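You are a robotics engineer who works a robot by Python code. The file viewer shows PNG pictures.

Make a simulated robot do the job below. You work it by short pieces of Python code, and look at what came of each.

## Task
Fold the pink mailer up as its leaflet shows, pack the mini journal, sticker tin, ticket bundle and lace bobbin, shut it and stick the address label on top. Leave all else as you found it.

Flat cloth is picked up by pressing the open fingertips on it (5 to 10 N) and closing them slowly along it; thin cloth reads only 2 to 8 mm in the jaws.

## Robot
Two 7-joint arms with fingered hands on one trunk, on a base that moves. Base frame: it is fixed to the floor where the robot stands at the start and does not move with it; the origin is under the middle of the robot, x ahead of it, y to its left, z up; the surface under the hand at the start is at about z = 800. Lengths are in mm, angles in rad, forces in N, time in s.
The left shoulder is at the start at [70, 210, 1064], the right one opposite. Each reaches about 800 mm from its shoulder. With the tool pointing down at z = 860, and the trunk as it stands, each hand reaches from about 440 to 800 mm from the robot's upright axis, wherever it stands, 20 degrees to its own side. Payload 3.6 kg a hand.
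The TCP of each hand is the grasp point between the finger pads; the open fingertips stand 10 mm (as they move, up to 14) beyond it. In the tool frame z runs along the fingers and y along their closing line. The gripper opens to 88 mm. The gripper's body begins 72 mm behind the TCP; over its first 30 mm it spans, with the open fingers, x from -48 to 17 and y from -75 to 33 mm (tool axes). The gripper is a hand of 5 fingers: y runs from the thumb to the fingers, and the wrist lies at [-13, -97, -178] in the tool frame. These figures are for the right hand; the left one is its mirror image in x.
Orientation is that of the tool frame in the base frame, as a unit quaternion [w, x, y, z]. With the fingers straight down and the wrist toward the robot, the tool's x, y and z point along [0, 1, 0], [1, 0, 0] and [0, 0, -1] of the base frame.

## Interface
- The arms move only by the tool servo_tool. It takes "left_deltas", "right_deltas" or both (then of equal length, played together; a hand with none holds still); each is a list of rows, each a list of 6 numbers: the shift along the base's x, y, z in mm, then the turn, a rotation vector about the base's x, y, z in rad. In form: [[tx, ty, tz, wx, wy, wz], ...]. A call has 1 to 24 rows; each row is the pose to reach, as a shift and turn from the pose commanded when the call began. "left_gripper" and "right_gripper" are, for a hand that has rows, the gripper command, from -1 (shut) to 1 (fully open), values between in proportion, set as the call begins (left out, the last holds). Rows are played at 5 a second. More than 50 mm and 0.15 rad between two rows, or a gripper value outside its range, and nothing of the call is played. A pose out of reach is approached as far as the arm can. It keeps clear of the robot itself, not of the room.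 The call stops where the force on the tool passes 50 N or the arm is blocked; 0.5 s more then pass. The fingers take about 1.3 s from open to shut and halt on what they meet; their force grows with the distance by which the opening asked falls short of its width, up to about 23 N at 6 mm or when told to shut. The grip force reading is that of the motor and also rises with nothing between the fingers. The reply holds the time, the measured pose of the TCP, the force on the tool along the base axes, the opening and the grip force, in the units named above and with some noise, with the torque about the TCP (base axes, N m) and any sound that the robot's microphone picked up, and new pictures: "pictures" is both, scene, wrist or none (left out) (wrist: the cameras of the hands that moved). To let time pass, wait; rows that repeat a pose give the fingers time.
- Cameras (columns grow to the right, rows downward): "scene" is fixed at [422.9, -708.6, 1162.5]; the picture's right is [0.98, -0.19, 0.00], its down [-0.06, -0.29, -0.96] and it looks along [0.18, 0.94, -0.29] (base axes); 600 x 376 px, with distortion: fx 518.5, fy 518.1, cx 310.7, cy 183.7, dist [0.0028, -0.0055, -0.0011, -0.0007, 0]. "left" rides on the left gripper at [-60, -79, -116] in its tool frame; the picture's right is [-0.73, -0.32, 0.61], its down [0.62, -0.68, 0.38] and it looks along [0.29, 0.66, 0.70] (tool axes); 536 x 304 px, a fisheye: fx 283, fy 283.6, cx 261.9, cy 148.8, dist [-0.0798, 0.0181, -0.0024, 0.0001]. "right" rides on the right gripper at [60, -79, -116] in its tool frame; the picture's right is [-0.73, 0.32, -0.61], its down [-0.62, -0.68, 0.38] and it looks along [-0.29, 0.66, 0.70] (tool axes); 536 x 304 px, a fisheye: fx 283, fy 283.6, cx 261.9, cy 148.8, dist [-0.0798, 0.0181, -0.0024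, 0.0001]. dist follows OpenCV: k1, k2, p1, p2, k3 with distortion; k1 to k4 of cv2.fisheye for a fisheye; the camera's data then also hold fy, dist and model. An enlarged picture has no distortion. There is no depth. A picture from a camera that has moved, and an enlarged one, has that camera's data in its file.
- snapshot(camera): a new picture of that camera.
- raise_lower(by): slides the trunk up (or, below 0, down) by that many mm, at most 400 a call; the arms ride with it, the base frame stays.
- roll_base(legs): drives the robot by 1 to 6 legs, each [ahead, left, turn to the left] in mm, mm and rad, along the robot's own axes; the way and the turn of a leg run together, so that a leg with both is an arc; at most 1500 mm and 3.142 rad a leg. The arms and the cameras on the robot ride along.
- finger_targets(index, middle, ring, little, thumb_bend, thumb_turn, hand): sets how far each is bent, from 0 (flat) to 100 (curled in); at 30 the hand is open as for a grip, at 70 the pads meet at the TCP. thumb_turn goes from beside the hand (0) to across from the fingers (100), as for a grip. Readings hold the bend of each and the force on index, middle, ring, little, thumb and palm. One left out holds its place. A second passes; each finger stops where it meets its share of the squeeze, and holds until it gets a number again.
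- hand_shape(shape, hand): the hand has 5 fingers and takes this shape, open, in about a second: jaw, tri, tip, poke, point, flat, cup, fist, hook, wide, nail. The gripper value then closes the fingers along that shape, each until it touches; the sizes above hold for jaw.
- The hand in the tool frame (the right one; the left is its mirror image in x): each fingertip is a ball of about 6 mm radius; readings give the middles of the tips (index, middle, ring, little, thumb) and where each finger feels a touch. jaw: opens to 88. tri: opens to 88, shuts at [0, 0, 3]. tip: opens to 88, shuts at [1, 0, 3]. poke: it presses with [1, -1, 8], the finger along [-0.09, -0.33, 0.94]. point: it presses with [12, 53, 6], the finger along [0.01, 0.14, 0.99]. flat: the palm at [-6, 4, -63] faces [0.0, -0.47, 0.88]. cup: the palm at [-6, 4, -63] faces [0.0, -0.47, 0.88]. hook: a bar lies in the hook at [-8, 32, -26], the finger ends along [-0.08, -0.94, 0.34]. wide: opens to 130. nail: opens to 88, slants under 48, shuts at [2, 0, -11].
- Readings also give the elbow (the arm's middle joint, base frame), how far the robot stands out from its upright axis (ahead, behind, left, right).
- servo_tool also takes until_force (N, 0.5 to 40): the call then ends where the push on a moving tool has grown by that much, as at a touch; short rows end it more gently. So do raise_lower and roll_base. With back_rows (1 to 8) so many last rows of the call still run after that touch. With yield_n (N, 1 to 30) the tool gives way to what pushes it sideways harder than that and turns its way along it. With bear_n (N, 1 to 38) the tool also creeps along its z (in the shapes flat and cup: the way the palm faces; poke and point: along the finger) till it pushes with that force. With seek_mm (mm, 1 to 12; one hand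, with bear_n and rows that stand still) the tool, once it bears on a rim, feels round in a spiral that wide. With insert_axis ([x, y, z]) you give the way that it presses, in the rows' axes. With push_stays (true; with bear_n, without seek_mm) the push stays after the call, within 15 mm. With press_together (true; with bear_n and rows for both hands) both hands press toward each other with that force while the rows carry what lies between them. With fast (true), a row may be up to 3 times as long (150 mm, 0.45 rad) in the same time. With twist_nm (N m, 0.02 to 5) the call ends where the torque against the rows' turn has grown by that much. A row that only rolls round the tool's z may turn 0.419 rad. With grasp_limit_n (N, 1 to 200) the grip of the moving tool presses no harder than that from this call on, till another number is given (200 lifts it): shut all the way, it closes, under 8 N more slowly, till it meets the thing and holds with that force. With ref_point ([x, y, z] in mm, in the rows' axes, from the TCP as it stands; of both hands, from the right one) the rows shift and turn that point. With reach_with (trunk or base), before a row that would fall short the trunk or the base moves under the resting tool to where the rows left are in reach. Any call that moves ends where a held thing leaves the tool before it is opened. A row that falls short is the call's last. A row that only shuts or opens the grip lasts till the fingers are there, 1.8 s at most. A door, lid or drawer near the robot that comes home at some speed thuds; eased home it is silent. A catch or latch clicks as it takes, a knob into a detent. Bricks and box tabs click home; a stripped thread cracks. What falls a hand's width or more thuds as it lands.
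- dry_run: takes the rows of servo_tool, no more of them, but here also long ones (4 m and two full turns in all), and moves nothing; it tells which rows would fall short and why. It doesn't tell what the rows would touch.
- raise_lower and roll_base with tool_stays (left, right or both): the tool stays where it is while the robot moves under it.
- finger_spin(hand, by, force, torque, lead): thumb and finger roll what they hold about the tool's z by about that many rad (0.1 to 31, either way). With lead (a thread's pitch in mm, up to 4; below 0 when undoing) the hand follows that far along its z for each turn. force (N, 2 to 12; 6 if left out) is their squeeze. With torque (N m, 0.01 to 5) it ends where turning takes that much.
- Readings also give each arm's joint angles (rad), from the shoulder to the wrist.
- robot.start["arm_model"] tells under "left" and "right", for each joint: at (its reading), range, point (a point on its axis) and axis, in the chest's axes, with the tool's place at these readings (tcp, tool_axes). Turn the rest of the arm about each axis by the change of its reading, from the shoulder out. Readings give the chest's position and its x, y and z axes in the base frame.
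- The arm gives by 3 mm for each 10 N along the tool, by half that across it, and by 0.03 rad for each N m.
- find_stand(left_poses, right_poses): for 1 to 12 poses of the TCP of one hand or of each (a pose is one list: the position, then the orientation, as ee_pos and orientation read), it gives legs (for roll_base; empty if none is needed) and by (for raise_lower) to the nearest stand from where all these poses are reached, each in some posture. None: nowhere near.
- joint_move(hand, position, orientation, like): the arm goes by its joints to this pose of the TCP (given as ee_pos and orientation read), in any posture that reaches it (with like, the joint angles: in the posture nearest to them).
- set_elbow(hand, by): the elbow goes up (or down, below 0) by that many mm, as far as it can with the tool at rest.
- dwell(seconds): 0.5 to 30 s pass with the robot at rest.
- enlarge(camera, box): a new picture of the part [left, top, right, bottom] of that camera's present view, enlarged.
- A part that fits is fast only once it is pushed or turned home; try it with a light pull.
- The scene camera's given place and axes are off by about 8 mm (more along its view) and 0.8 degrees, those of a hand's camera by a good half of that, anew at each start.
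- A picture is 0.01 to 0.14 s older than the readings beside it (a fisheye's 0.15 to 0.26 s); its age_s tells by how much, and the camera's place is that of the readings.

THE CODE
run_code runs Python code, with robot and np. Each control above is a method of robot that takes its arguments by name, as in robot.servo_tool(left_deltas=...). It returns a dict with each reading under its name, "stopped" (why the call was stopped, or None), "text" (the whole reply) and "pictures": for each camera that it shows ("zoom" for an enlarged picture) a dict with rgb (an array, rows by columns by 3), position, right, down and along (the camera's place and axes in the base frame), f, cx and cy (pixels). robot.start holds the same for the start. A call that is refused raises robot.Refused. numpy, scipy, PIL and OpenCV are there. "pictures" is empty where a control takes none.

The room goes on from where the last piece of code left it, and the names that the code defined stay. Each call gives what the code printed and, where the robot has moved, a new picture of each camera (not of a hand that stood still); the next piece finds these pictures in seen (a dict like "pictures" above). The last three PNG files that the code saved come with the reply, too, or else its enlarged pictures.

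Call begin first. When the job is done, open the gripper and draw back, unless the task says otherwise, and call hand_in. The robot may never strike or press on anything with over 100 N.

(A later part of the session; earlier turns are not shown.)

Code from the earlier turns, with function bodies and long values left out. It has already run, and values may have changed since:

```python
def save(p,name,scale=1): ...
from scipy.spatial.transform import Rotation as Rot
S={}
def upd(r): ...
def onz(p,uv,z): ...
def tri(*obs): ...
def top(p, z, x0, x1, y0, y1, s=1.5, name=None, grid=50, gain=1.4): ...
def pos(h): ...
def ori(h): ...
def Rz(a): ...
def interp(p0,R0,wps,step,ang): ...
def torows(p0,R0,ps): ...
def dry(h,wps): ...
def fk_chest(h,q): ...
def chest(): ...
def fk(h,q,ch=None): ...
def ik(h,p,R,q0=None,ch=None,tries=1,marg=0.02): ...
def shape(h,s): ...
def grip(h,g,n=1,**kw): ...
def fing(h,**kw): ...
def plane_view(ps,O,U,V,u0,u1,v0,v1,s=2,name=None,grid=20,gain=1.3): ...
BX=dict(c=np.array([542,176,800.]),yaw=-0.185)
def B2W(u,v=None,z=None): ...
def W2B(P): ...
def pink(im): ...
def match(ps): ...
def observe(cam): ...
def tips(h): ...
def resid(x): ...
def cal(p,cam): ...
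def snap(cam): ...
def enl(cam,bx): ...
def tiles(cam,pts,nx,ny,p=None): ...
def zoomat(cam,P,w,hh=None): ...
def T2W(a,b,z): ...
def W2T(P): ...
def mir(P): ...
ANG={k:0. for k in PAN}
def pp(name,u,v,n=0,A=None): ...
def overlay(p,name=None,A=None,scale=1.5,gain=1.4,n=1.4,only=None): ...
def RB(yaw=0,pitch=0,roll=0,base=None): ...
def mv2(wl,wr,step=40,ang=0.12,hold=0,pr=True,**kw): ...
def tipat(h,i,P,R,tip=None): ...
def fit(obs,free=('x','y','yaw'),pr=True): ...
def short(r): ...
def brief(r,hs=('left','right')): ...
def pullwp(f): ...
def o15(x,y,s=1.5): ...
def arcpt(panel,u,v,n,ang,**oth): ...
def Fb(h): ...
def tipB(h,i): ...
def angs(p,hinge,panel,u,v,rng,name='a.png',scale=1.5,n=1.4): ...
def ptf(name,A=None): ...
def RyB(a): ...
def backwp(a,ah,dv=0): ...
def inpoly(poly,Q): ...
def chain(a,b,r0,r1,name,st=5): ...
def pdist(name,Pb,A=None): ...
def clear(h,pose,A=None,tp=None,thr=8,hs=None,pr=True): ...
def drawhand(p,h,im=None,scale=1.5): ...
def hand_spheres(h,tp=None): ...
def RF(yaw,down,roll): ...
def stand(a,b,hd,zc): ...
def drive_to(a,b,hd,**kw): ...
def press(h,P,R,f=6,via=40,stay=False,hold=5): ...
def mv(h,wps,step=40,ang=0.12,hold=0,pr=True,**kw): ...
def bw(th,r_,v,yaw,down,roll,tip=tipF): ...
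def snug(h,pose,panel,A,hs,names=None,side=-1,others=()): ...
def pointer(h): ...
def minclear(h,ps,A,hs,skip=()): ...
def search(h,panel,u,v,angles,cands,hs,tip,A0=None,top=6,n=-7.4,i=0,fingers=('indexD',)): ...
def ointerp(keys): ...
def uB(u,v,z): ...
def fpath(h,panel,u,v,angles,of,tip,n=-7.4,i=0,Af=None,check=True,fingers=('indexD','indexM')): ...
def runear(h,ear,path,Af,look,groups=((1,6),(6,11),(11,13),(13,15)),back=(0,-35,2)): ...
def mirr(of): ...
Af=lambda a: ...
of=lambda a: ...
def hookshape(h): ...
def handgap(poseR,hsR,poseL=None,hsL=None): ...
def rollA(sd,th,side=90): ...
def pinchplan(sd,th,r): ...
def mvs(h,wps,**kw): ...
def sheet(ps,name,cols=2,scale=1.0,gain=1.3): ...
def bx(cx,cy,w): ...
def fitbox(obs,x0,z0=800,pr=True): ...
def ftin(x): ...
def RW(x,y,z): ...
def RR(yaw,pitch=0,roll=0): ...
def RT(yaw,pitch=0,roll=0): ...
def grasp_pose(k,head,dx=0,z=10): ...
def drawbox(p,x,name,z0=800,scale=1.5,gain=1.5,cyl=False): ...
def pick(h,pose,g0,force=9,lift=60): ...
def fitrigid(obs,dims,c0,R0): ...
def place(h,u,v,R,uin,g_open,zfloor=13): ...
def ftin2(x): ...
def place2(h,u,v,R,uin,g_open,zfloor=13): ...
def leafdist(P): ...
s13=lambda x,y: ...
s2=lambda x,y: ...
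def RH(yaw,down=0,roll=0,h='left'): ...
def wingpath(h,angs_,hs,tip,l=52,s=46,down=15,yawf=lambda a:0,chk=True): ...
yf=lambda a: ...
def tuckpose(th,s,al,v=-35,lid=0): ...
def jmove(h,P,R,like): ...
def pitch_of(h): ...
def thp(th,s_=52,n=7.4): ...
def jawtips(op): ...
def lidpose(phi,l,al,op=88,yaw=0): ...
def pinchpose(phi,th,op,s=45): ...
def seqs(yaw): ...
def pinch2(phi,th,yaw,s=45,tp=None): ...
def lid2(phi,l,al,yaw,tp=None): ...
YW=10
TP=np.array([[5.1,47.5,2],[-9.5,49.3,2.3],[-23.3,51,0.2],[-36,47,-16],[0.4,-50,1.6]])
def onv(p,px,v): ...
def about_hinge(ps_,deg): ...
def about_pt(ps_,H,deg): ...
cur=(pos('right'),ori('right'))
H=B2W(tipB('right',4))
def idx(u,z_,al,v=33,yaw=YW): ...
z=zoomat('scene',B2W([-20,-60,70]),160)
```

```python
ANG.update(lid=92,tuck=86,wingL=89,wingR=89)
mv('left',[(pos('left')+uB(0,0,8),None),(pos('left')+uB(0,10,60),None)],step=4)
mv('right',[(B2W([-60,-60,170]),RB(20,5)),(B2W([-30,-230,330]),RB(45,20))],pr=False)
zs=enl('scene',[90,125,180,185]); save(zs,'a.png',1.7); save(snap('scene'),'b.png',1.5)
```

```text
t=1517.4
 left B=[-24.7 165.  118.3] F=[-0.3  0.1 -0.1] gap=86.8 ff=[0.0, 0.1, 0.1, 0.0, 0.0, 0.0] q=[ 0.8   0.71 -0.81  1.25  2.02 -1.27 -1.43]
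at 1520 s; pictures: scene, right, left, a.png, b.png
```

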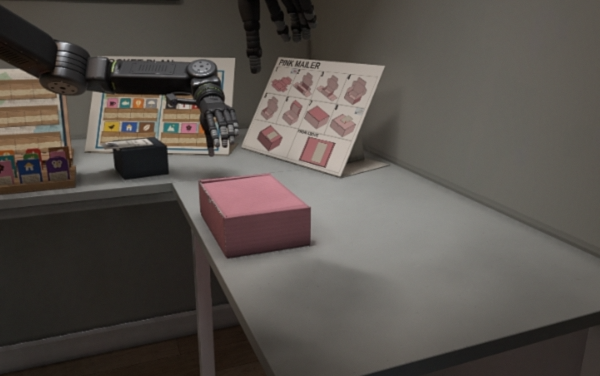

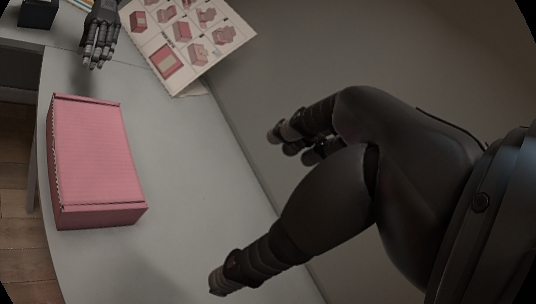

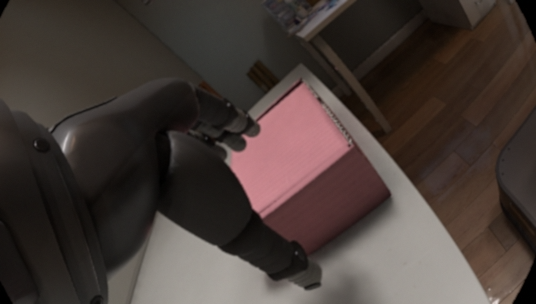

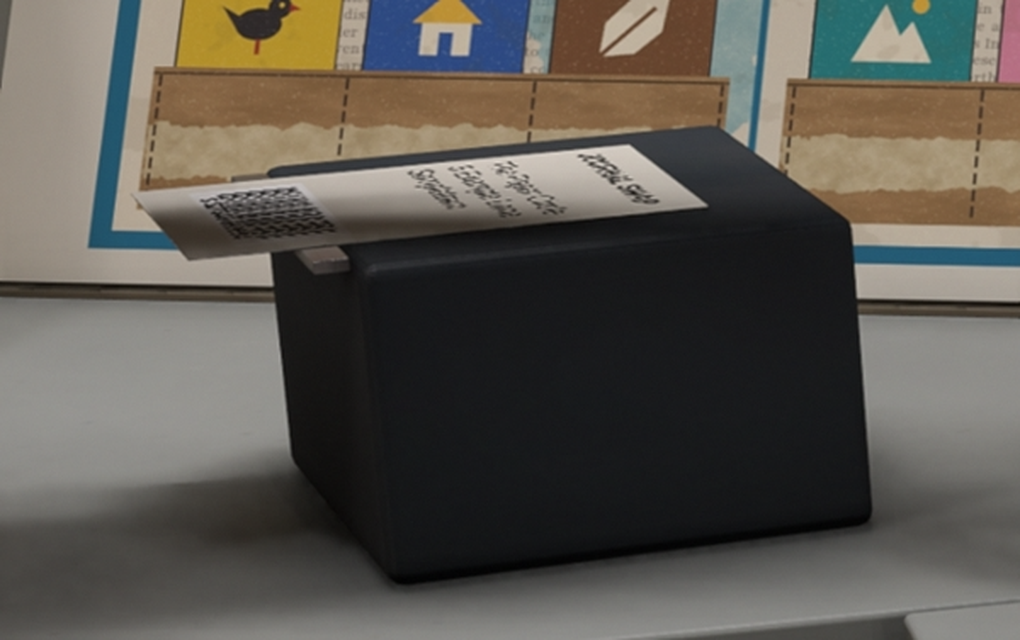

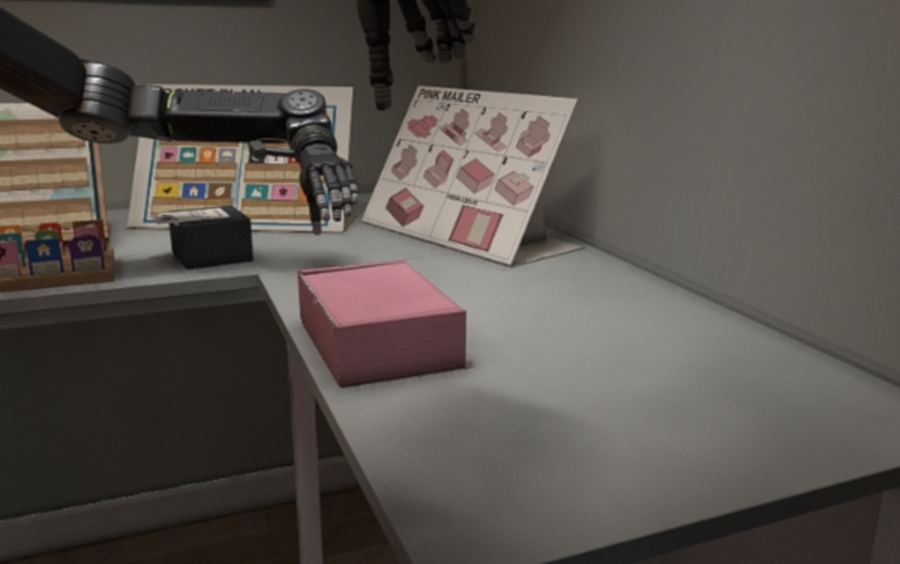

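```python
s17=lambda x,y:((x+.5)/1.7-.5,(y+.5)/1.7-.5)
oP=[(zs,s,s17(*px)) for s,px in[((-1,-1,0),(393,586)),((1,-1,0),(875,521)),((-1,-1,1),(364,265)),((1,-1,1),(852,220)),((1,1,1),(721,125)),((-1,1,1),(266,166)),((-1,1,0),(290,463))]]
PR=fitbox(oP,[260,610,0.2,115,100,75])
LC=[onz(zs,s17(*px),800+PR[5]+0.5) for px in[(188,260),(709,206),(630,145),(133,194)]]
print([np.round(W2T(P),1) for P in LC],[round(np.linalg.norm(LC[i]-LC[(i+1)%4]),1) for i in range(4)])
print([np.round(Rz(PR[2]).T@(P-[PR[0],PR[1],800]),1) for P in LC])
print('bar',np.round(Rz(PR[2]).T@(onz(zs,s17(315,262),800+PR[5]-1)-[PR[0],PR[1],800]),1))
sc=snap('scene')
print('display front right',np.round(W2T(onz(sc,(75,187),800))),'poster L,R',np.round(W2T(onz(sc,(84,153),800))),np.round(W2T(onz(sc,(229,155),800))))
save(enl('scene',[0,55,130,205]),'a.png',1.5)
```

```text
c [244.6 615.7] T [-63.2 638.8] yaw-TY 8.4 LWH [108.8 118.2  73.3] res 0.86
[array([-144.1,  591.8,   73.8]), array([-30.5, 608.8,  73.8]), array([-41.5, 684. ,  73.8]), array([-154.7,  666.5,   73.8])] [np.float64(114.9), np.float64(76.0), np.float64(114.5), np.float64(75.5)]
[array([-86.9, -34.7,  73.8]), array([ 27.9, -34.4,  73.8]), array([28. , 41.6, 73.8]), array([-86.5,  40.8,  73.8])]
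bar [-61.6 -43.2  72.3]
display front right [-216.  551.    0.] poster L,R [-201.  894.    0.] [185. 731.   0.]
at 1520 s; pictures: a.png
```

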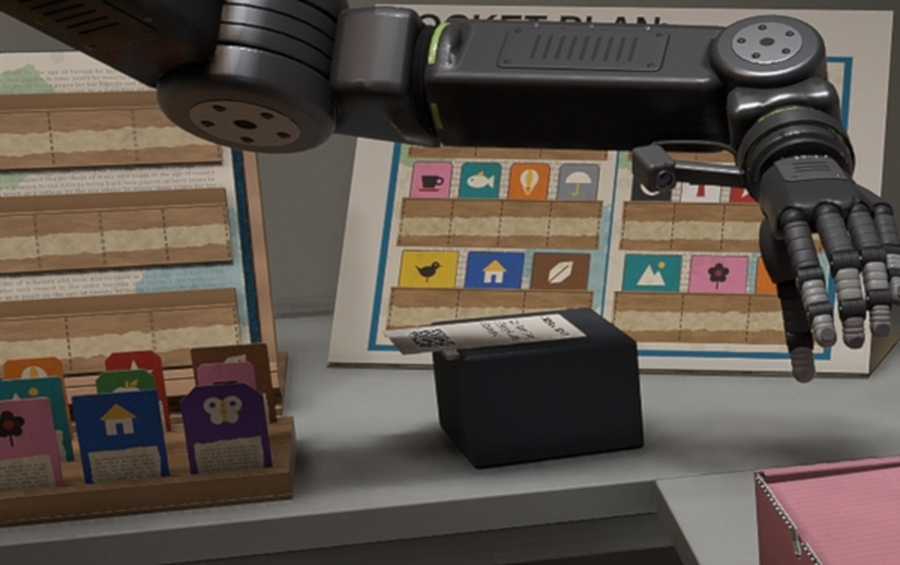

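```python
def P2W(x,y,z): return np.array([PR[0],PR[1],800])+Rz(PR[2])@np.array([x,y,z],float)
def W2P(P): return Rz(PR[2]).T@(np.array(P)-[PR[0],PR[1],800])
def boxd(Q,lo,hi):
    d=np.maximum(np.array(lo)-Q,Q-np.array(hi)); return np.linalg.norm(np.maximum(d,0),axis=-1)+np.minimum(d.max(-1),0)
def envclear(pose,hs,thr=15):
    P,r,nm=hs; Wp=pose[0]+P@pose[1].T; Qp=np.array([W2P(w) for w in Wp]); Qt=np.array([W2T(w) for w in Wp]); res={}
    for k,d in dict(printer=boxd(Qp,[-54.4,-59,0],[54.4,59,73.3]),bar=boxd(Qp,[-63,-47,69],[-54,50,73]),label=boxd(Qp,[-87,-34.5,73.5],[28,41.3,74]),ltable=boxd(Qt,[-900,510,-35],[600,1000,0]),mtable=boxd(Qt,[0,-280,-35],[600,510,0]),tray=boxd(Qt,[-600,551,0],[-216,700,105])).items():
        d=d-r
        for i in np.where(d<thr)[0]: res[k+'/'+nm[i]]=min(res.get(k+'/'+nm[i],99),round(float(d[i]),1))
    return dict(sorted(res.items(),key=lambda x:x[1]))
hs30=hand_spheres('right',tp=jawtips(30)); hs0=hand_spheres('right',tp=jawtips(1))
for yaw in(90,80,70):
  for pit in(80,70,60):
    ps_=(P2W(-75,-22,74),RB(yaw,pit,base=PR[2]))
    print(yaw,pit,[kv for kv in envclear(ps_,hs30).items()][:7])
ps_=(P2W(-75,-22,74),RB(85,70,base=PR[2]))
for st in[(-480,80,60,1150),(-480,80,70,1100),(-450,100,50,1100),(-500,50,75,1100),(-450,50,60,1050)]:
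    ch=stand(*st)
    for q0 in([0.4,0.3,-0.8,1.7,-1.3,-0.9,1.5],[1.2,0.4,-1.6,1.5,0.5,-0.9,1.5]):
        e,q=ik('right',*ps_,q0=q0,ch=ch); J=fk('right',q,ch)[2]; print(st,e,q,np.round(W2T(J[3])),np.round(W2T(J[5])))
```

```text
90 80 [('printer/thumbP', 11.8), ('label/indexD', 13.7), ('bar/thumbD', 14.1), ('label/middleD', 14.2), ('printer/thumbD', 14.6), ('label/ringD', 14.7), ('label/thumbD', 14.7)]
90 70 [('printer/thumbP', 11.8), ('label/indexD', 12.4), ('bar/thumbP', 12.7), ('label/middleD', 12.7), ('label/ringD', 13.7), ('bar/thumbD', 13.8), ('bar/middleD', 13.9)]
90 60 [('bar/thumbP', 9.6), ('label/indexD', 10.5), ('label/middleD', 10.7), ('printer/thumbP', 11.8), ('bar/middleD', 11.9), ('bar/thumbD', 11.9), ('label/ringD', 12.2)]
80 80 [('label/indexD', 13.7), ('bar/thumbD', 14.2), ('label/middleD', 14.2), ('label/ringD', 14.7), ('label/thumbD', 14.7), ('printer/thumbD', 14.8), ('printer/thumbP', 15.0)]
80 70 [('label/indexD', 12.4), ('label/middleD', 12.7), ('label/ringD', 13.7), ('bar/middleD', 13.8), ('bar/thumbD', 14.2), ('label/thumbD', 14.2), ('printer/ringD', 14.4)]
80 60 [('label/indexD', 10.5), ('label/middleD', 10.7), ('bar/middleD', 11.7), ('label/ringD', 12.2), ('label/thumbD', 12.3), ('printer/ringD', 12.9), ('bar/thumbP', 13.1)]
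70 80 [('ltable/cam', 11.9), ('label/indexD', 13.7), ('label/middleD', 14.2), ('bar/thumbD', 14.3), ('label/ringD', 14.7), ('label/thumbD', 14.7), ('printer/thumbD', 14.9)]
70 70 [('label/indexD', 12.4), ('label/middleD', 12.7), ('bar/middleD', 13.7), ('label/ringD', 13.7), ('label/thumbD', 14.2), ('printer/ringD', 14.4), ('bar/thumbD', 14.7)]
70 60 [('label/indexD', 10.5), ('label/middleD', 10.7), ('bar/middleD', 11.7), ('label/ringD', 12.2), ('label/thumbD', 12.3), ('printer/ringD', 12.9), ('printer/middleD', 13.0)]
(-480, 80, 60, 1150) 0.0 [ 0.68  0.5  -1.18  1.32 -1.97 -0.59  2.81] [-63. 133. 138.] [-108.  405.   41.]
(-480, 80, 60, 1150) 0.0 [ 0.73  0.51 -1.27  1.32 -1.88 -0.64  2.78] [-58. 139. 147.] [-111.  406.   41.]
(-480, 80, 70, 1100) 0.0 [ 0.49  0.74 -0.89  1.65 -1.71 -0.49  2.53] [-35. 129.  96.] [-108.  407.   44.]
(-480, 80, 70, 1100) 0.0 [ 0.61  0.8  -1.08  1.65 -1.6  -0.6   2.51] [-19. 138. 118.] [-108.  406.   42.]
(-450, 100, 50, 1100) 0.0 [ 0.78  0.37 -1.27  1.45 -1.74 -0.48  2.57] [-42. 126.  96.] [-109.  406.   44.]
(-450, 100, 50, 1100) 0.0 [ 0.78  0.37 -1.27  1.45 -1.74 -0.48  2.57] [-42. 126.  96.] [-109.  406.   44.]
(-500, 50, 75, 1100) 0.0 [ 0.52  0.82 -0.89  1.58 -1.73 -0.54  2.63] [-44. 131. 113.] [-109.  408.   46.]
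(-500, 50, 75, 1100) 0.0 [ 0.54  0.83 -0.94  1.58 -1.7  -0.56  2.63] [-42. 132. 117.] [-113.  406.   41.]
(-450, 50, 60, 1050) 0.0 [ 0.68  0.42 -0.94  1.54 -1.54 -0.3   2.27] [-46. 121.  36.] [-110.  406.   43.]
(-450, 50, 60, 1050) 0.0 [ 0.74  0.45 -1.03  1.54 -1.49 -0.36  2.28] [-35. 125.  49.] [-111.  408.   45.]
at 1520 s; pictures: none, as the robot has not moved
```

```python
mv2([(B2W([-60,150,200]),RB(-88,15)),(RW(360,330,1050),RR(-110,15,-35))],[(RW(480,-240,1100),RR(45,20)),(RW(420,-250,1060),RR(45,20))])
pl=snap('left'); save(pl,'a.png',2)
top(pl,0,-1300,300,-900,700,s=0.5,name='b.png',grid=200)
print(S['robot x, y, heading'])
```

```text
t=1522.9
 left B=[-141.7  258.9  227.8] F=[-0.1  0.1  0. ] gap=86.8 ff=[0.1, 0.0, 0.0, 0.0, 0.1, 0.1] q=[ 2.03  0.92 -2.46  1.52  2.84 -1.42 -1.61]
 right B=[-128.  -241.7  269.3] F=[ 0.6 -0.1 -0.5] gap=87.0 ff=[0.1, 0.0, 0.1, 0.1, 0.1, 0.0] q=[ 1.6   1.6  -1.66  2.26  1.74 -0.55 -0.24]
  left hand out of reach, approached as far as the arm can: row 8 (row 8: joint 5, 6 at its end (1 is at the shoulder); short by 27.0 mm and 0.105 rad)
[-67.1, 73.8, 0.188]
at 1523 s; pictures: scene, right, left, a.png, b.png
```

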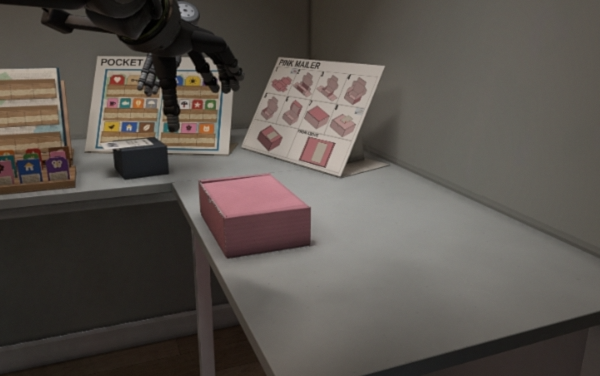

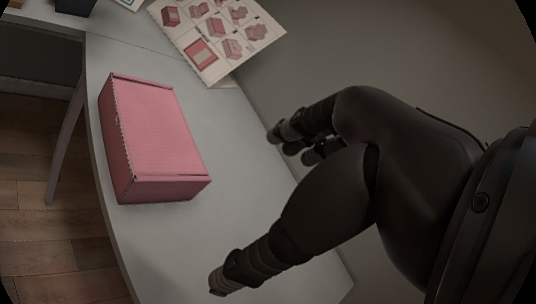

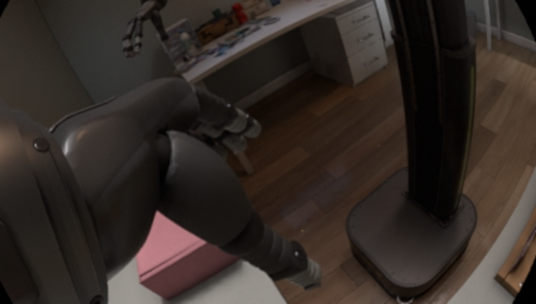

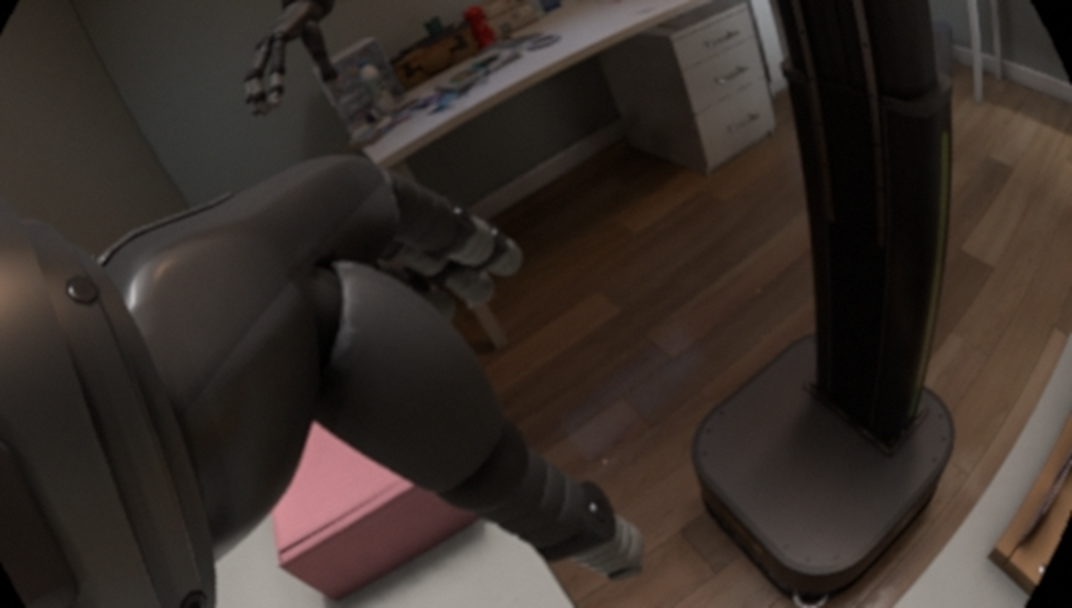

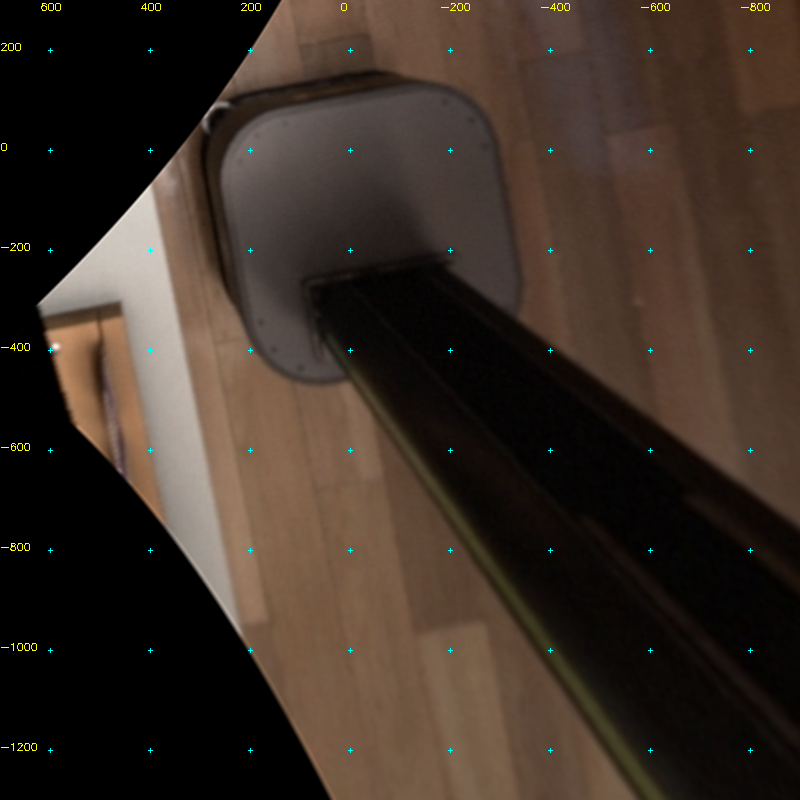

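```python
mv('left',[(RW(380,280,1040),RR(-80,15,-10)),(RW(380,210,1090),RR(-55,25))])
mv('right',[(RW(430,-230,1050),RR(30,30))],g=30/44-1,pr=False)
drive_to(-560,50,60)
r=upd(robot.raise_lower(by=-90)); print(S['chest position'],[np.round(W2T(pos(h))) for h in('left','right')],[np.round(W2T(S[h+'_elbow'])) for h in('left','right')])
RL=RB(85,68,base=PR[2]); PL=P2W(-75,-22,74)
pre=(PL-RL[:,2]*70*np.array([1,1,0]),RL); pre0=(pre[0]+[0,0,90]-RL[:,2]*40*np.array([1,1,0]),RB(85,55,base=PR[2]))
r=robot.dry_run(right_deltas=torows(pos('right'),ori('right'),interp(pos('right'),ori('right'),[pre0,pre,(PL,RL)],50,0.25))); print(r['text'])
e,q=ik('right',PL,RL,q0=[0.6,0.5,-1,1.5,-1.7,-0.6,2.5]); J=fk('right',q)[2]; print(e,q,np.round(W2T(J[3])))
```

```text
t=1525.3
 left B=[-179.7  217.2  293.2] F=[ 0.1 -0.2  0.5] gap=86.8 ff=[0.0, 0.0, 0.1, 0.1, 0.0, 0.0] q=[ 2.14  1.75 -2.13  2.42  1.91 -0.62 -0.45]
robot [-562.   47.] 60.5 chest z 1221.2 None
[-136.0, -56.6, 1132.3] [array([-562.,  486.,  202.]), array([-150.,  311.,  161.])] [array([-986.,  350.,  302.]), array([ -76., -139.,  324.])]
every row is in reach
right fingertips at the last pose, as now bent (base frame): [[174.0, 580.0, 891.0], [187.0, 584.0, 891.0], [201.0, 584.0, 893.0], [216.0, 579.0, 898.0], [183.0, 565.0, 852.0]]
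7.2 [ 1.14  0.54 -1.79  1.12 -1.57 -0.81  2.98] [-107.  155.  211.]
at 1532 s; pictures: scene, right, left
```

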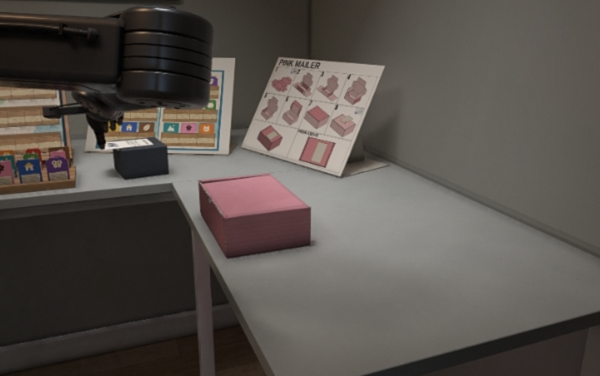

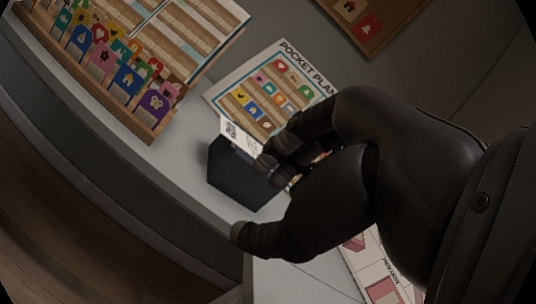

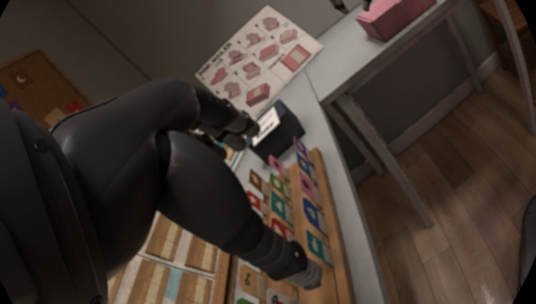

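```python
mv('right',[pre0],step=25,until_force=4); print(np.round(W2T(S['right_elbow'])))
mv('right',[pre],step=15,until_force=4); print(np.round(W2T(S['right_elbow'])),[np.round(W2P(B2W(tipB('right',i))),1) for i in (0,1,4)])
zr=zoomat('right',P2W(-70,0,74),200); save(zr,'a.png',1.5)
LB=np.array([*P2W(-29.5,3.3,0)[:2],PR[2],115,76,0.3]); drawbox(zr,LB,'b.png',z0=873.6)
save(enl('scene',[70,115,190,195]),'c.png',1.5)
```

```text
t=1540.3
 right B=[-214.6  345.2  162.4] F=[-0.1 -0.1  0.8] gap=30.6 ff=[0.0, 0.0, 0.0, 0.0, 0.0, 0.1] q=[ 1.03  1.03 -1.35  1.84 -1.05 -0.3   2.31]
[-51.  21. 241.]
t=1545.6
 right B=[-217.1  382.9   74.9] F=[ 0.6 -0.   0.2] gap=30.6 ff=[0.1, 0.1, 0.0, 0.0, 0.0, 0.0] q=[ 0.85  0.76 -1.37  1.4  -1.88 -0.66  2.98]
[-88.  73. 176.] [array([-84.7, -75.5,  93.3]), array([-70.7, -75.5,  93.6]), array([-81.6, -91.2,  53.5])]
at 1546 s; pictures: scene, right, a.png, b.png, c.png
```

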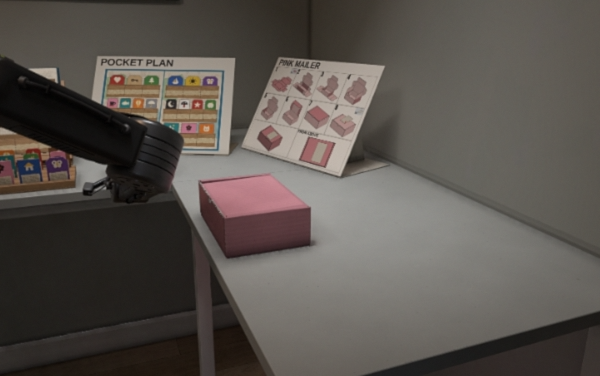

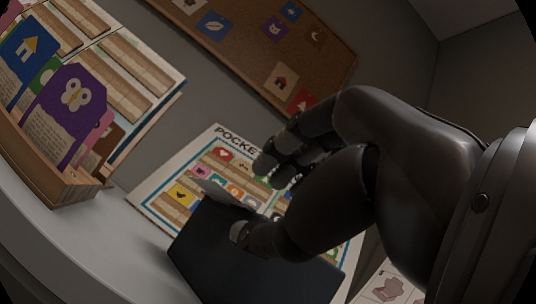

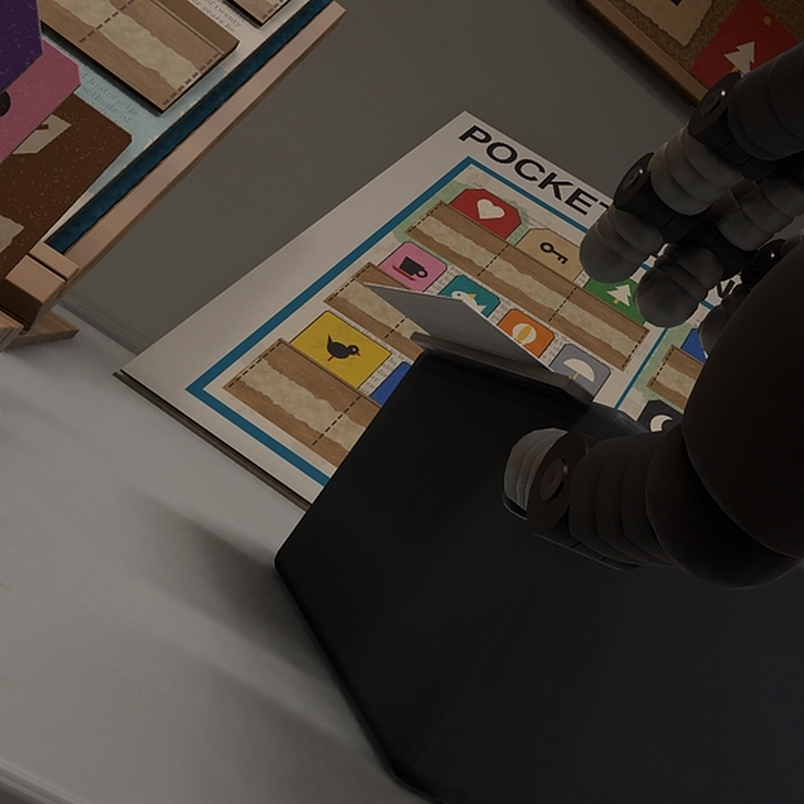

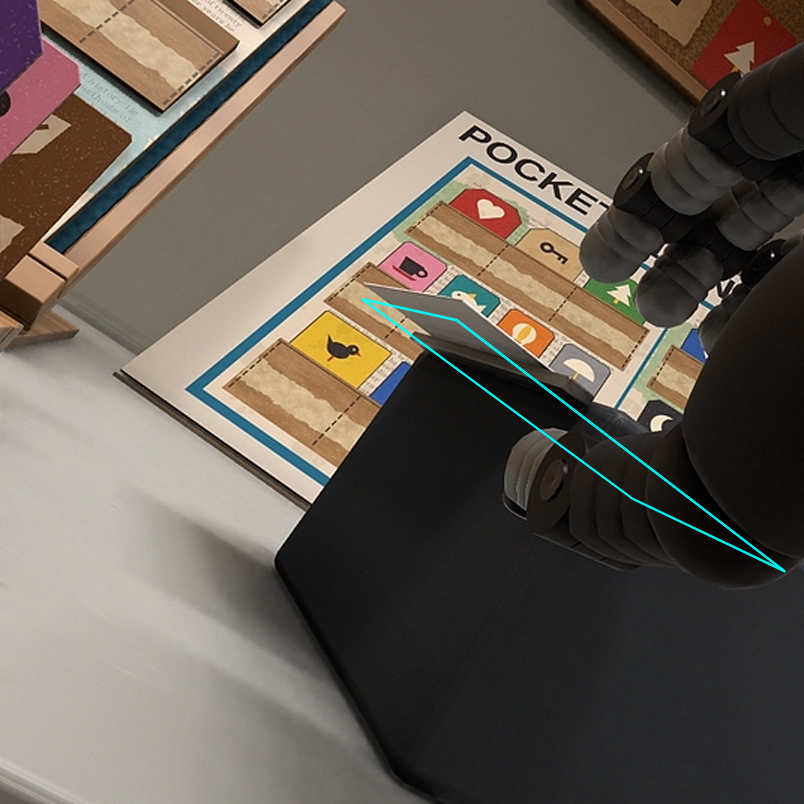

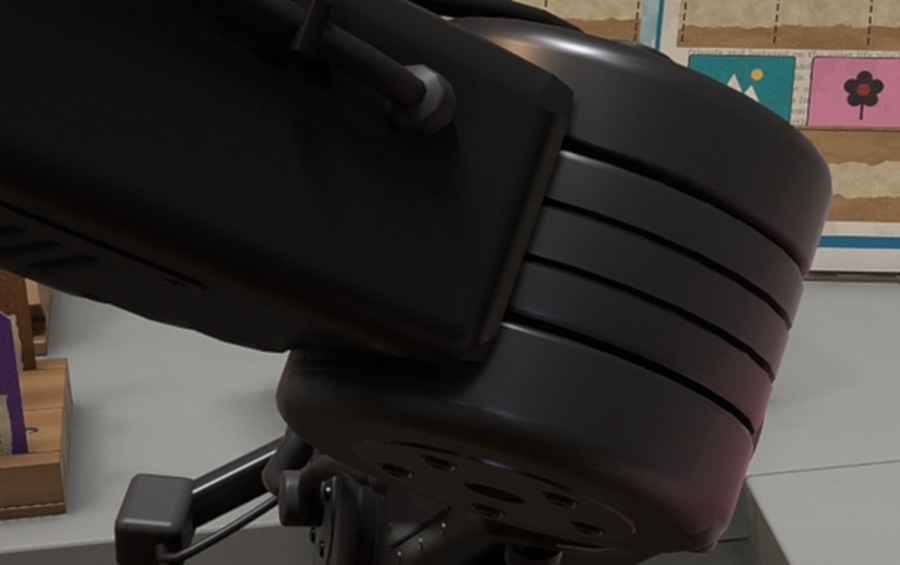

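```python
n_=tri((zs,s17(188,260)),(zr,o15(457,301))); f_=tri((zs,s17(133,194)),(zr,o15(364,284))); print(n_,f_)
n_=n_[0] if isinstance(n_,tuple) else n_; f_=f_[0] if isinstance(f_,tuple) else f_
print(np.round(W2P(n_),1),np.round(W2P(f_),1))
b_=tri((zs,s17(312,270)),(zr,o15(572,385))); b_=b_[0] if isinstance(b_,tuple) else b_; print('bar',np.round(W2P(b_),1))
mv('left',(pos('left')+[0,0,30]+(T2W(0,-40,0)-T2W(0,0,0)),None),pr=False)
r=upd(robot.raise_lower(by=-50,tool_stays='right')); brief(r,('right',)); print(np.round(W2T(S['right_elbow'])),np.round(W2T(pos('left'))),np.round(W2T(S['left_elbow'])))
```

```text
(array([173.15273713, 549.78325982, 875.58435392]), [1.7, 1.7]) (array([149.26426118, 618.24849502, 875.93867905]), [1.8, 1.8])
[-89.1 -38.9  75.6] [-89.2  33.6  75.9]
bar [-65.  -55.3  73.9]
t=1546.5
 left B=[-649.4  304.3  222.9] F=[ 0.4 -0.2  0.3] gap=86.8 ff=[0.0, 0.0, 0.0, 0.1, 0.0, 0.0] q=[ 2.17  1.8  -2.05  2.51  1.87 -0.69 -0.32]
  left hand out of reach, approached as far as the arm can: row 2 (row 2: joint 4 at its end (1 is at the shoulder); short by 17.0 mm and 0.0 rad)
Traceback (most recent call last):
  File "code210", line 5, in <module>
    mv('left',(pos('left')+[0,0,30]+(T2W(0,-40,0)-T2W(0,0,0)),None),pr=False)
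    ~~^^^^^^^^^^^^^^^^^^^^^^^^^^^^^^^^^^^^^^^^^^^^^^^^^^^^^^^^^^^^^^^^^^^^^^^
  File "code68", line 13, in mv
    if short(r): raise RuntimeError('short')
                 ^^^^^^^^^^^^^^^^^^^^^^^^^^^
RuntimeError: short
at 1547 s; pictures: scene, left
```

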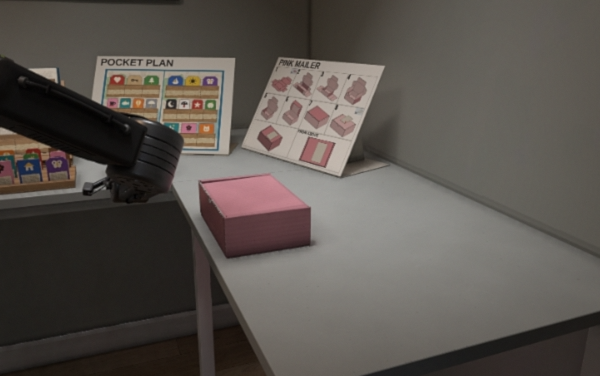

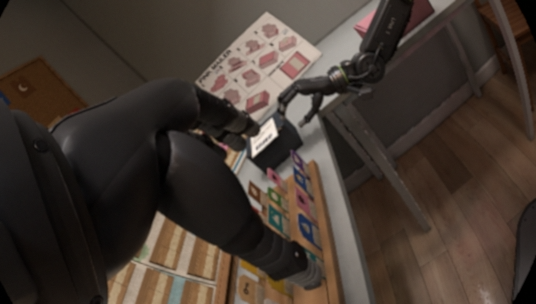

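```python
r=upd(robot.raise_lower(by=-45,tool_stays='right')); brief(r,('right',)); print(np.round(W2T(S['right_elbow'])),np.round(W2T(pos('left'))))
zl=zoomat('left',P2W(-45,-10,74),90); save(zl,'a.png',1.5); drawbox(zl,LB,'b.png',z0=874.5)
```

```text
t=1547.9
 right B=[-217.3  380.1   75.9] F=[0.3 0.1 1.2] gap=30.6 ff=[0.0, 0.0, 0.0, 0.1, 0.0, 0.0] q=[ 0.88  0.82 -1.33  1.52 -1.77 -0.56  2.88]
[-80.  62. 143.] [-563.  459.  178.]
at 1548 s; pictures: scene, left, a.png, b.png
```

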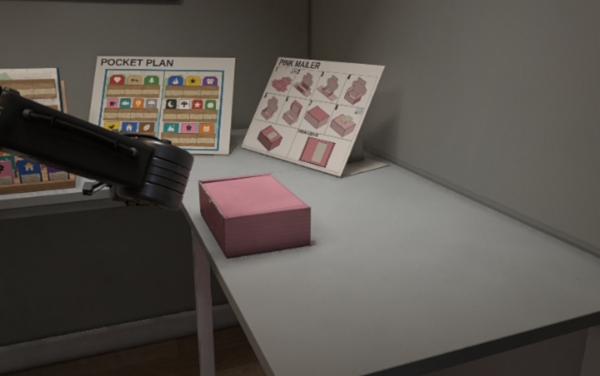

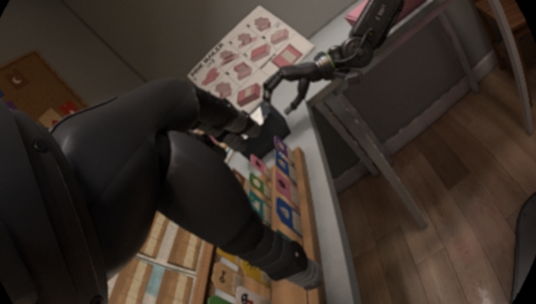

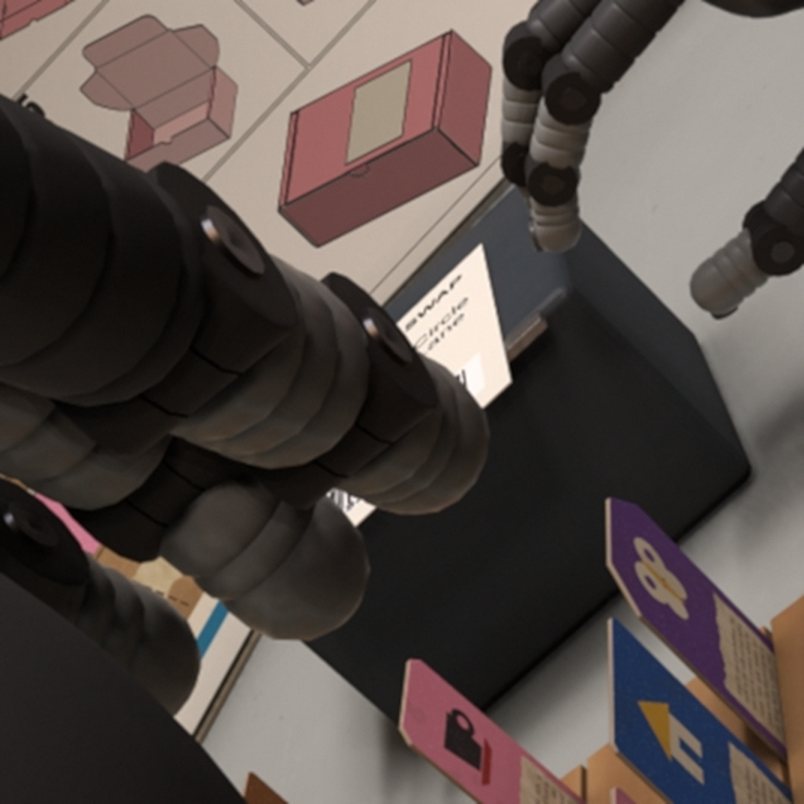

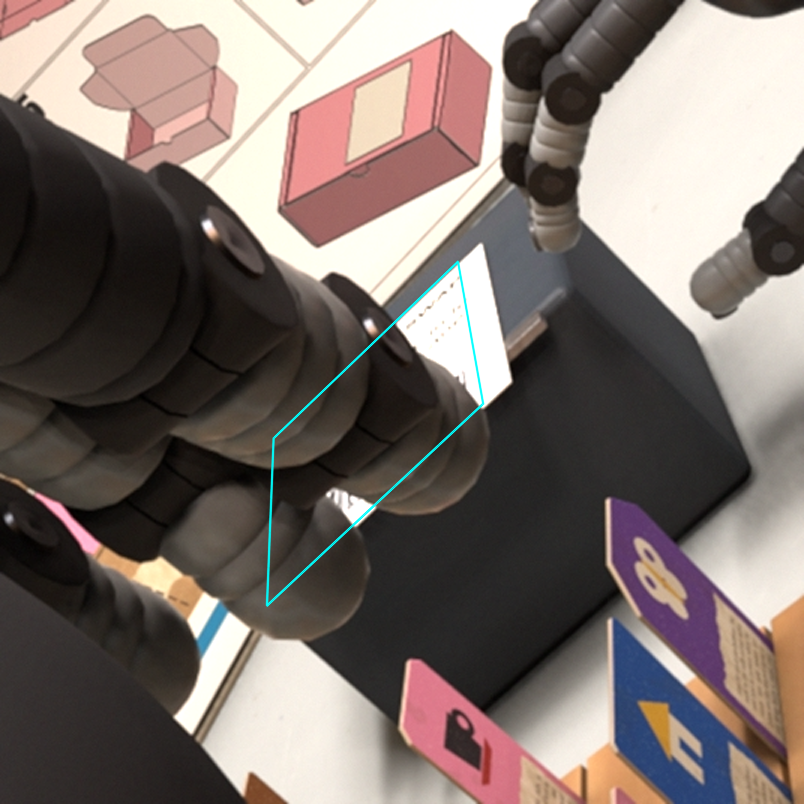

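```python
n_,e=tri((zs,s17(188,260)),(zr,o15(457,301)),(zl,o15(512,382))); print(np.round(W2P(n_),1),e)
n2,e=tri((zr,o15(457,301)),(zl,o15(512,382))); print(np.round(W2P(n2),1),e)
k_,e=tri((zs,s17(709,206)),(zl,o15(483,243))); print(np.round(W2P(k_),1),e)
b_,e=tri((zr,o15(572,385)),(zl,o15(543,320))); print('bar',np.round(W2P(b_),1),e)
nP=W2P(n2); PL=P2W(nP[0]+12,nP[1]+14,nP[2]+0.5); print(np.round(W2P(PL),1))
mv('right',[(PL-RL[:,2]*28*np.array([1,1,0]),RL)],step=8,until_force=2); print([np.round(W2P(B2W(tipB('right',i))),1) for i in (0,1,2,4)])
save(zoomat('right',P2W(-75,-35,74),200),'a.png',1.3); save(zoomat('left',P2W(-60,-45,74),90),'b.png',1.3)
```

```text
[-90.3 -43.8  75.3] [2.1, 2.0, 0.9]
[-92.7 -44.7  75.3] [0.0, 0.0]
[ 25.5 -43.9  74.9] [1.0, 1.0]
bar [-66.5 -56.4  73.7] [0.5, 0.5]
[-80.7 -30.7  75.8]
t=1549.7
 right B=[-223.7  412.6   74.8] F=[-0.2 -0.1 -0.2] gap=30.6 ff=[0.0, 0.0, 0.0, 0.1, 0.0, 0.0] q=[ 0.92  0.72 -1.33  1.42 -1.78 -0.55  2.9 ]
[array([-87.2, -45.1,  93.2]), array([-73.1, -45.2,  93.5]), array([-59.3, -49.4,  94.7]), array([-84.1, -60.8,  53.4])]
at 1550 s; pictures: scene, right, a.png, b.png
```

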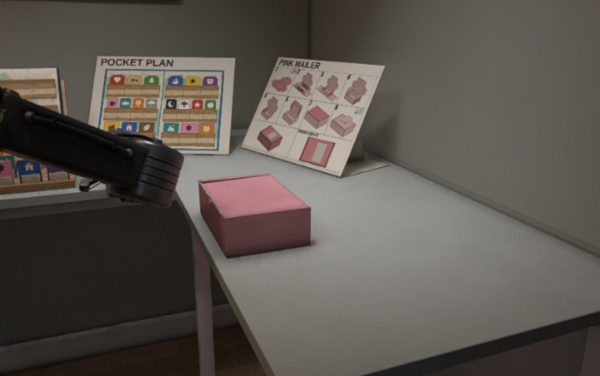

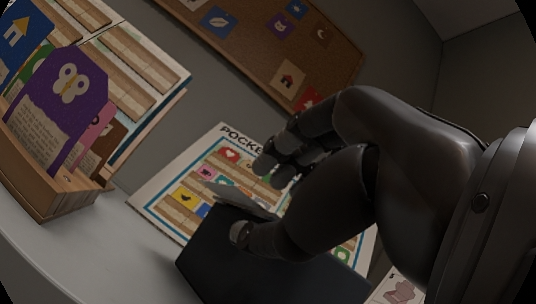

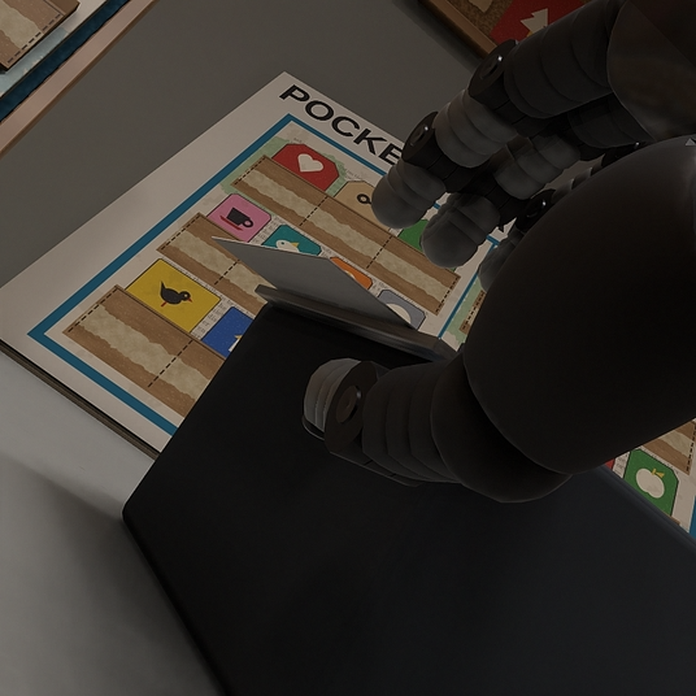

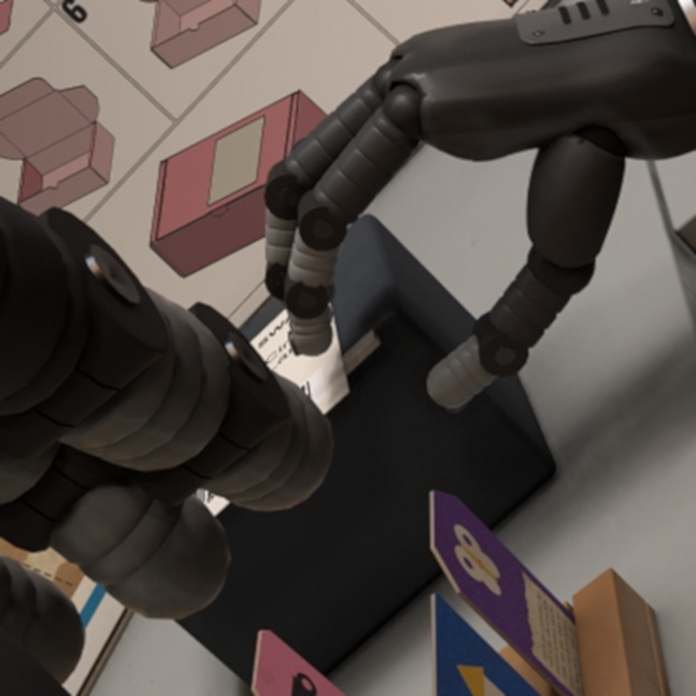

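```python
PL=P2W(-79,-32,77)
mv('right',[(PL,RL)],step=5,hold=1,until_force=2); print([np.round(W2P(B2W(tipB('right',i))),1) for i in (0,1,2,4)]); assert not S['stopped']
brief(grip('right',10/44-1,3),('right',)); print([np.round(W2P(B2W(tipB('right',i))),1) for i in (0,1,2,4)])
save(zoomat('right',P2W(-75,-35,74),200),'a.png',1.3); save(zoomat('left',P2W(-60,-45,74),90),'b.png',1.3)
```

```text
t=1551.2
 right B=[-220.6  435.3   79.1] F=[ 0.1 -0.3  0.7] gap=30.6 ff=[0.1, 0.1, 0.1, 0.0, 0.1, 0.0] q=[ 0.97  0.65 -1.35  1.32 -1.82 -0.54  2.96]
[array([-81. , -23.1,  97.5]), array([-66.9, -23.2,  97.8]), array([-53.2, -27.4,  99. ]), array([-77.9, -38.8,  57.7])]
t=1553.1
 right B=[-220.5  435.3   79.1] F=[-0.7 -0.4  0.6] gap=7.8 ff=[0.4, 0.1, 0.3, 0.1, 0.7, 0.0] q=[ 0.97  0.65 -1.35  1.32 -1.82 -0.54  2.96]
[array([-81.6, -27.8,  85.1]), array([-68.1, -29.3,  86.1]), array([-53.9, -31.9,  84.1]), array([-77.1, -34.5,  72.8])]
at 1553 s; pictures: scene, right, a.png, b.png
```

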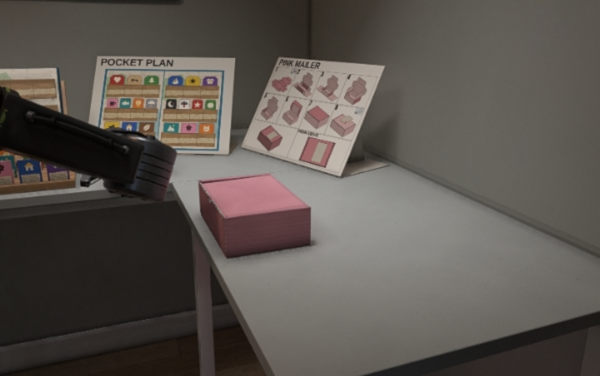

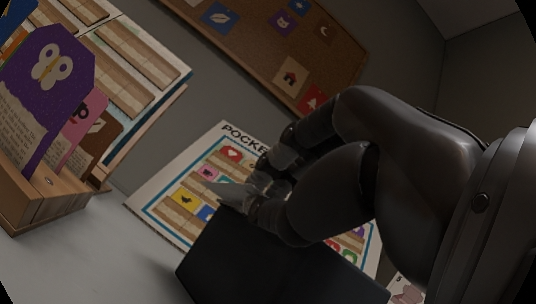

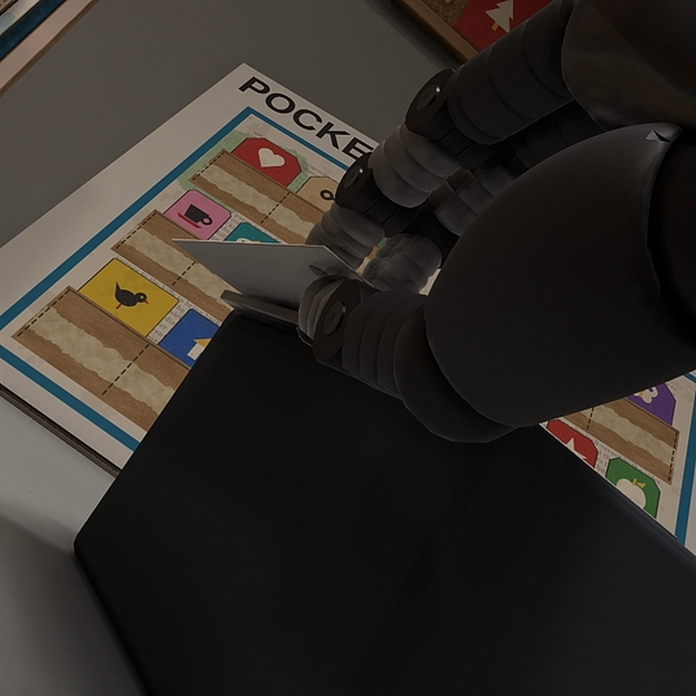

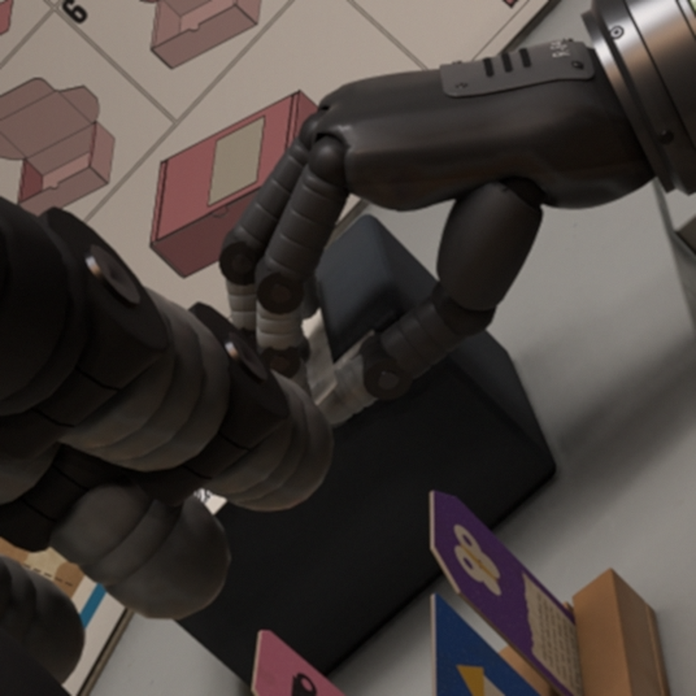

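```python
brief(grip('right',-1,4,grasp_limit_n=5),('right',)); print(S['right_touch'],[np.round(W2P(B2W(tipB('right',i))),1) for i in (0,1,2,4)])
save(zoomat('right',P2W(-65,-25,78),220),'a.png',1.3)
p=pos('right'); mv('right',[(p+[0,0,18],None)],step=3,hold=1,until_force=6); print(S['right_touch'])
save(zoomat('right',P2W(-65,-25,85),220),'b.png',1.3); save(zoomat('left',P2W(-50,-25,80),110),'c.png',1.3)
```

```text
t=1554.1
 right B=[-220.5  435.3   79.1] F=[0.7 0.6 0.3] gap=4.7 ff=[1.4, 0.2, 0.9, 0.0, 2.3, 0.0] q=[ 0.97  0.65 -1.35  1.32 -1.82 -0.54  2.96]
[[4.6, 2.2, 4.0], None, [-23.6, 0.3, 1.8], None, [0.2, -0.7, -0.5]] [array([-81.2, -28.2,  82.6]), array([-68.5, -29.3,  84.3]), array([-52.8, -33.4,  82.8]), array([-76.7, -34. ,  73.7])]
t=1555.8
 right B=[-220.5  436.    94.9] F=[ 0.2 -0.5  1.2] gap=4.1 ff=[1.8, 0.0, 0.6, 0.0, 2.4, 0.1] q=[ 0.98  0.67 -1.33  1.36 -1.78 -0.5   2.92]
[[6.1, 1.5, 3.3], None, [-22.1, -1.3, 1.1], None, [0.6, -0.1, 1.4]]
at 1556 s; pictures: scene, right, a.png, b.png, c.png
```

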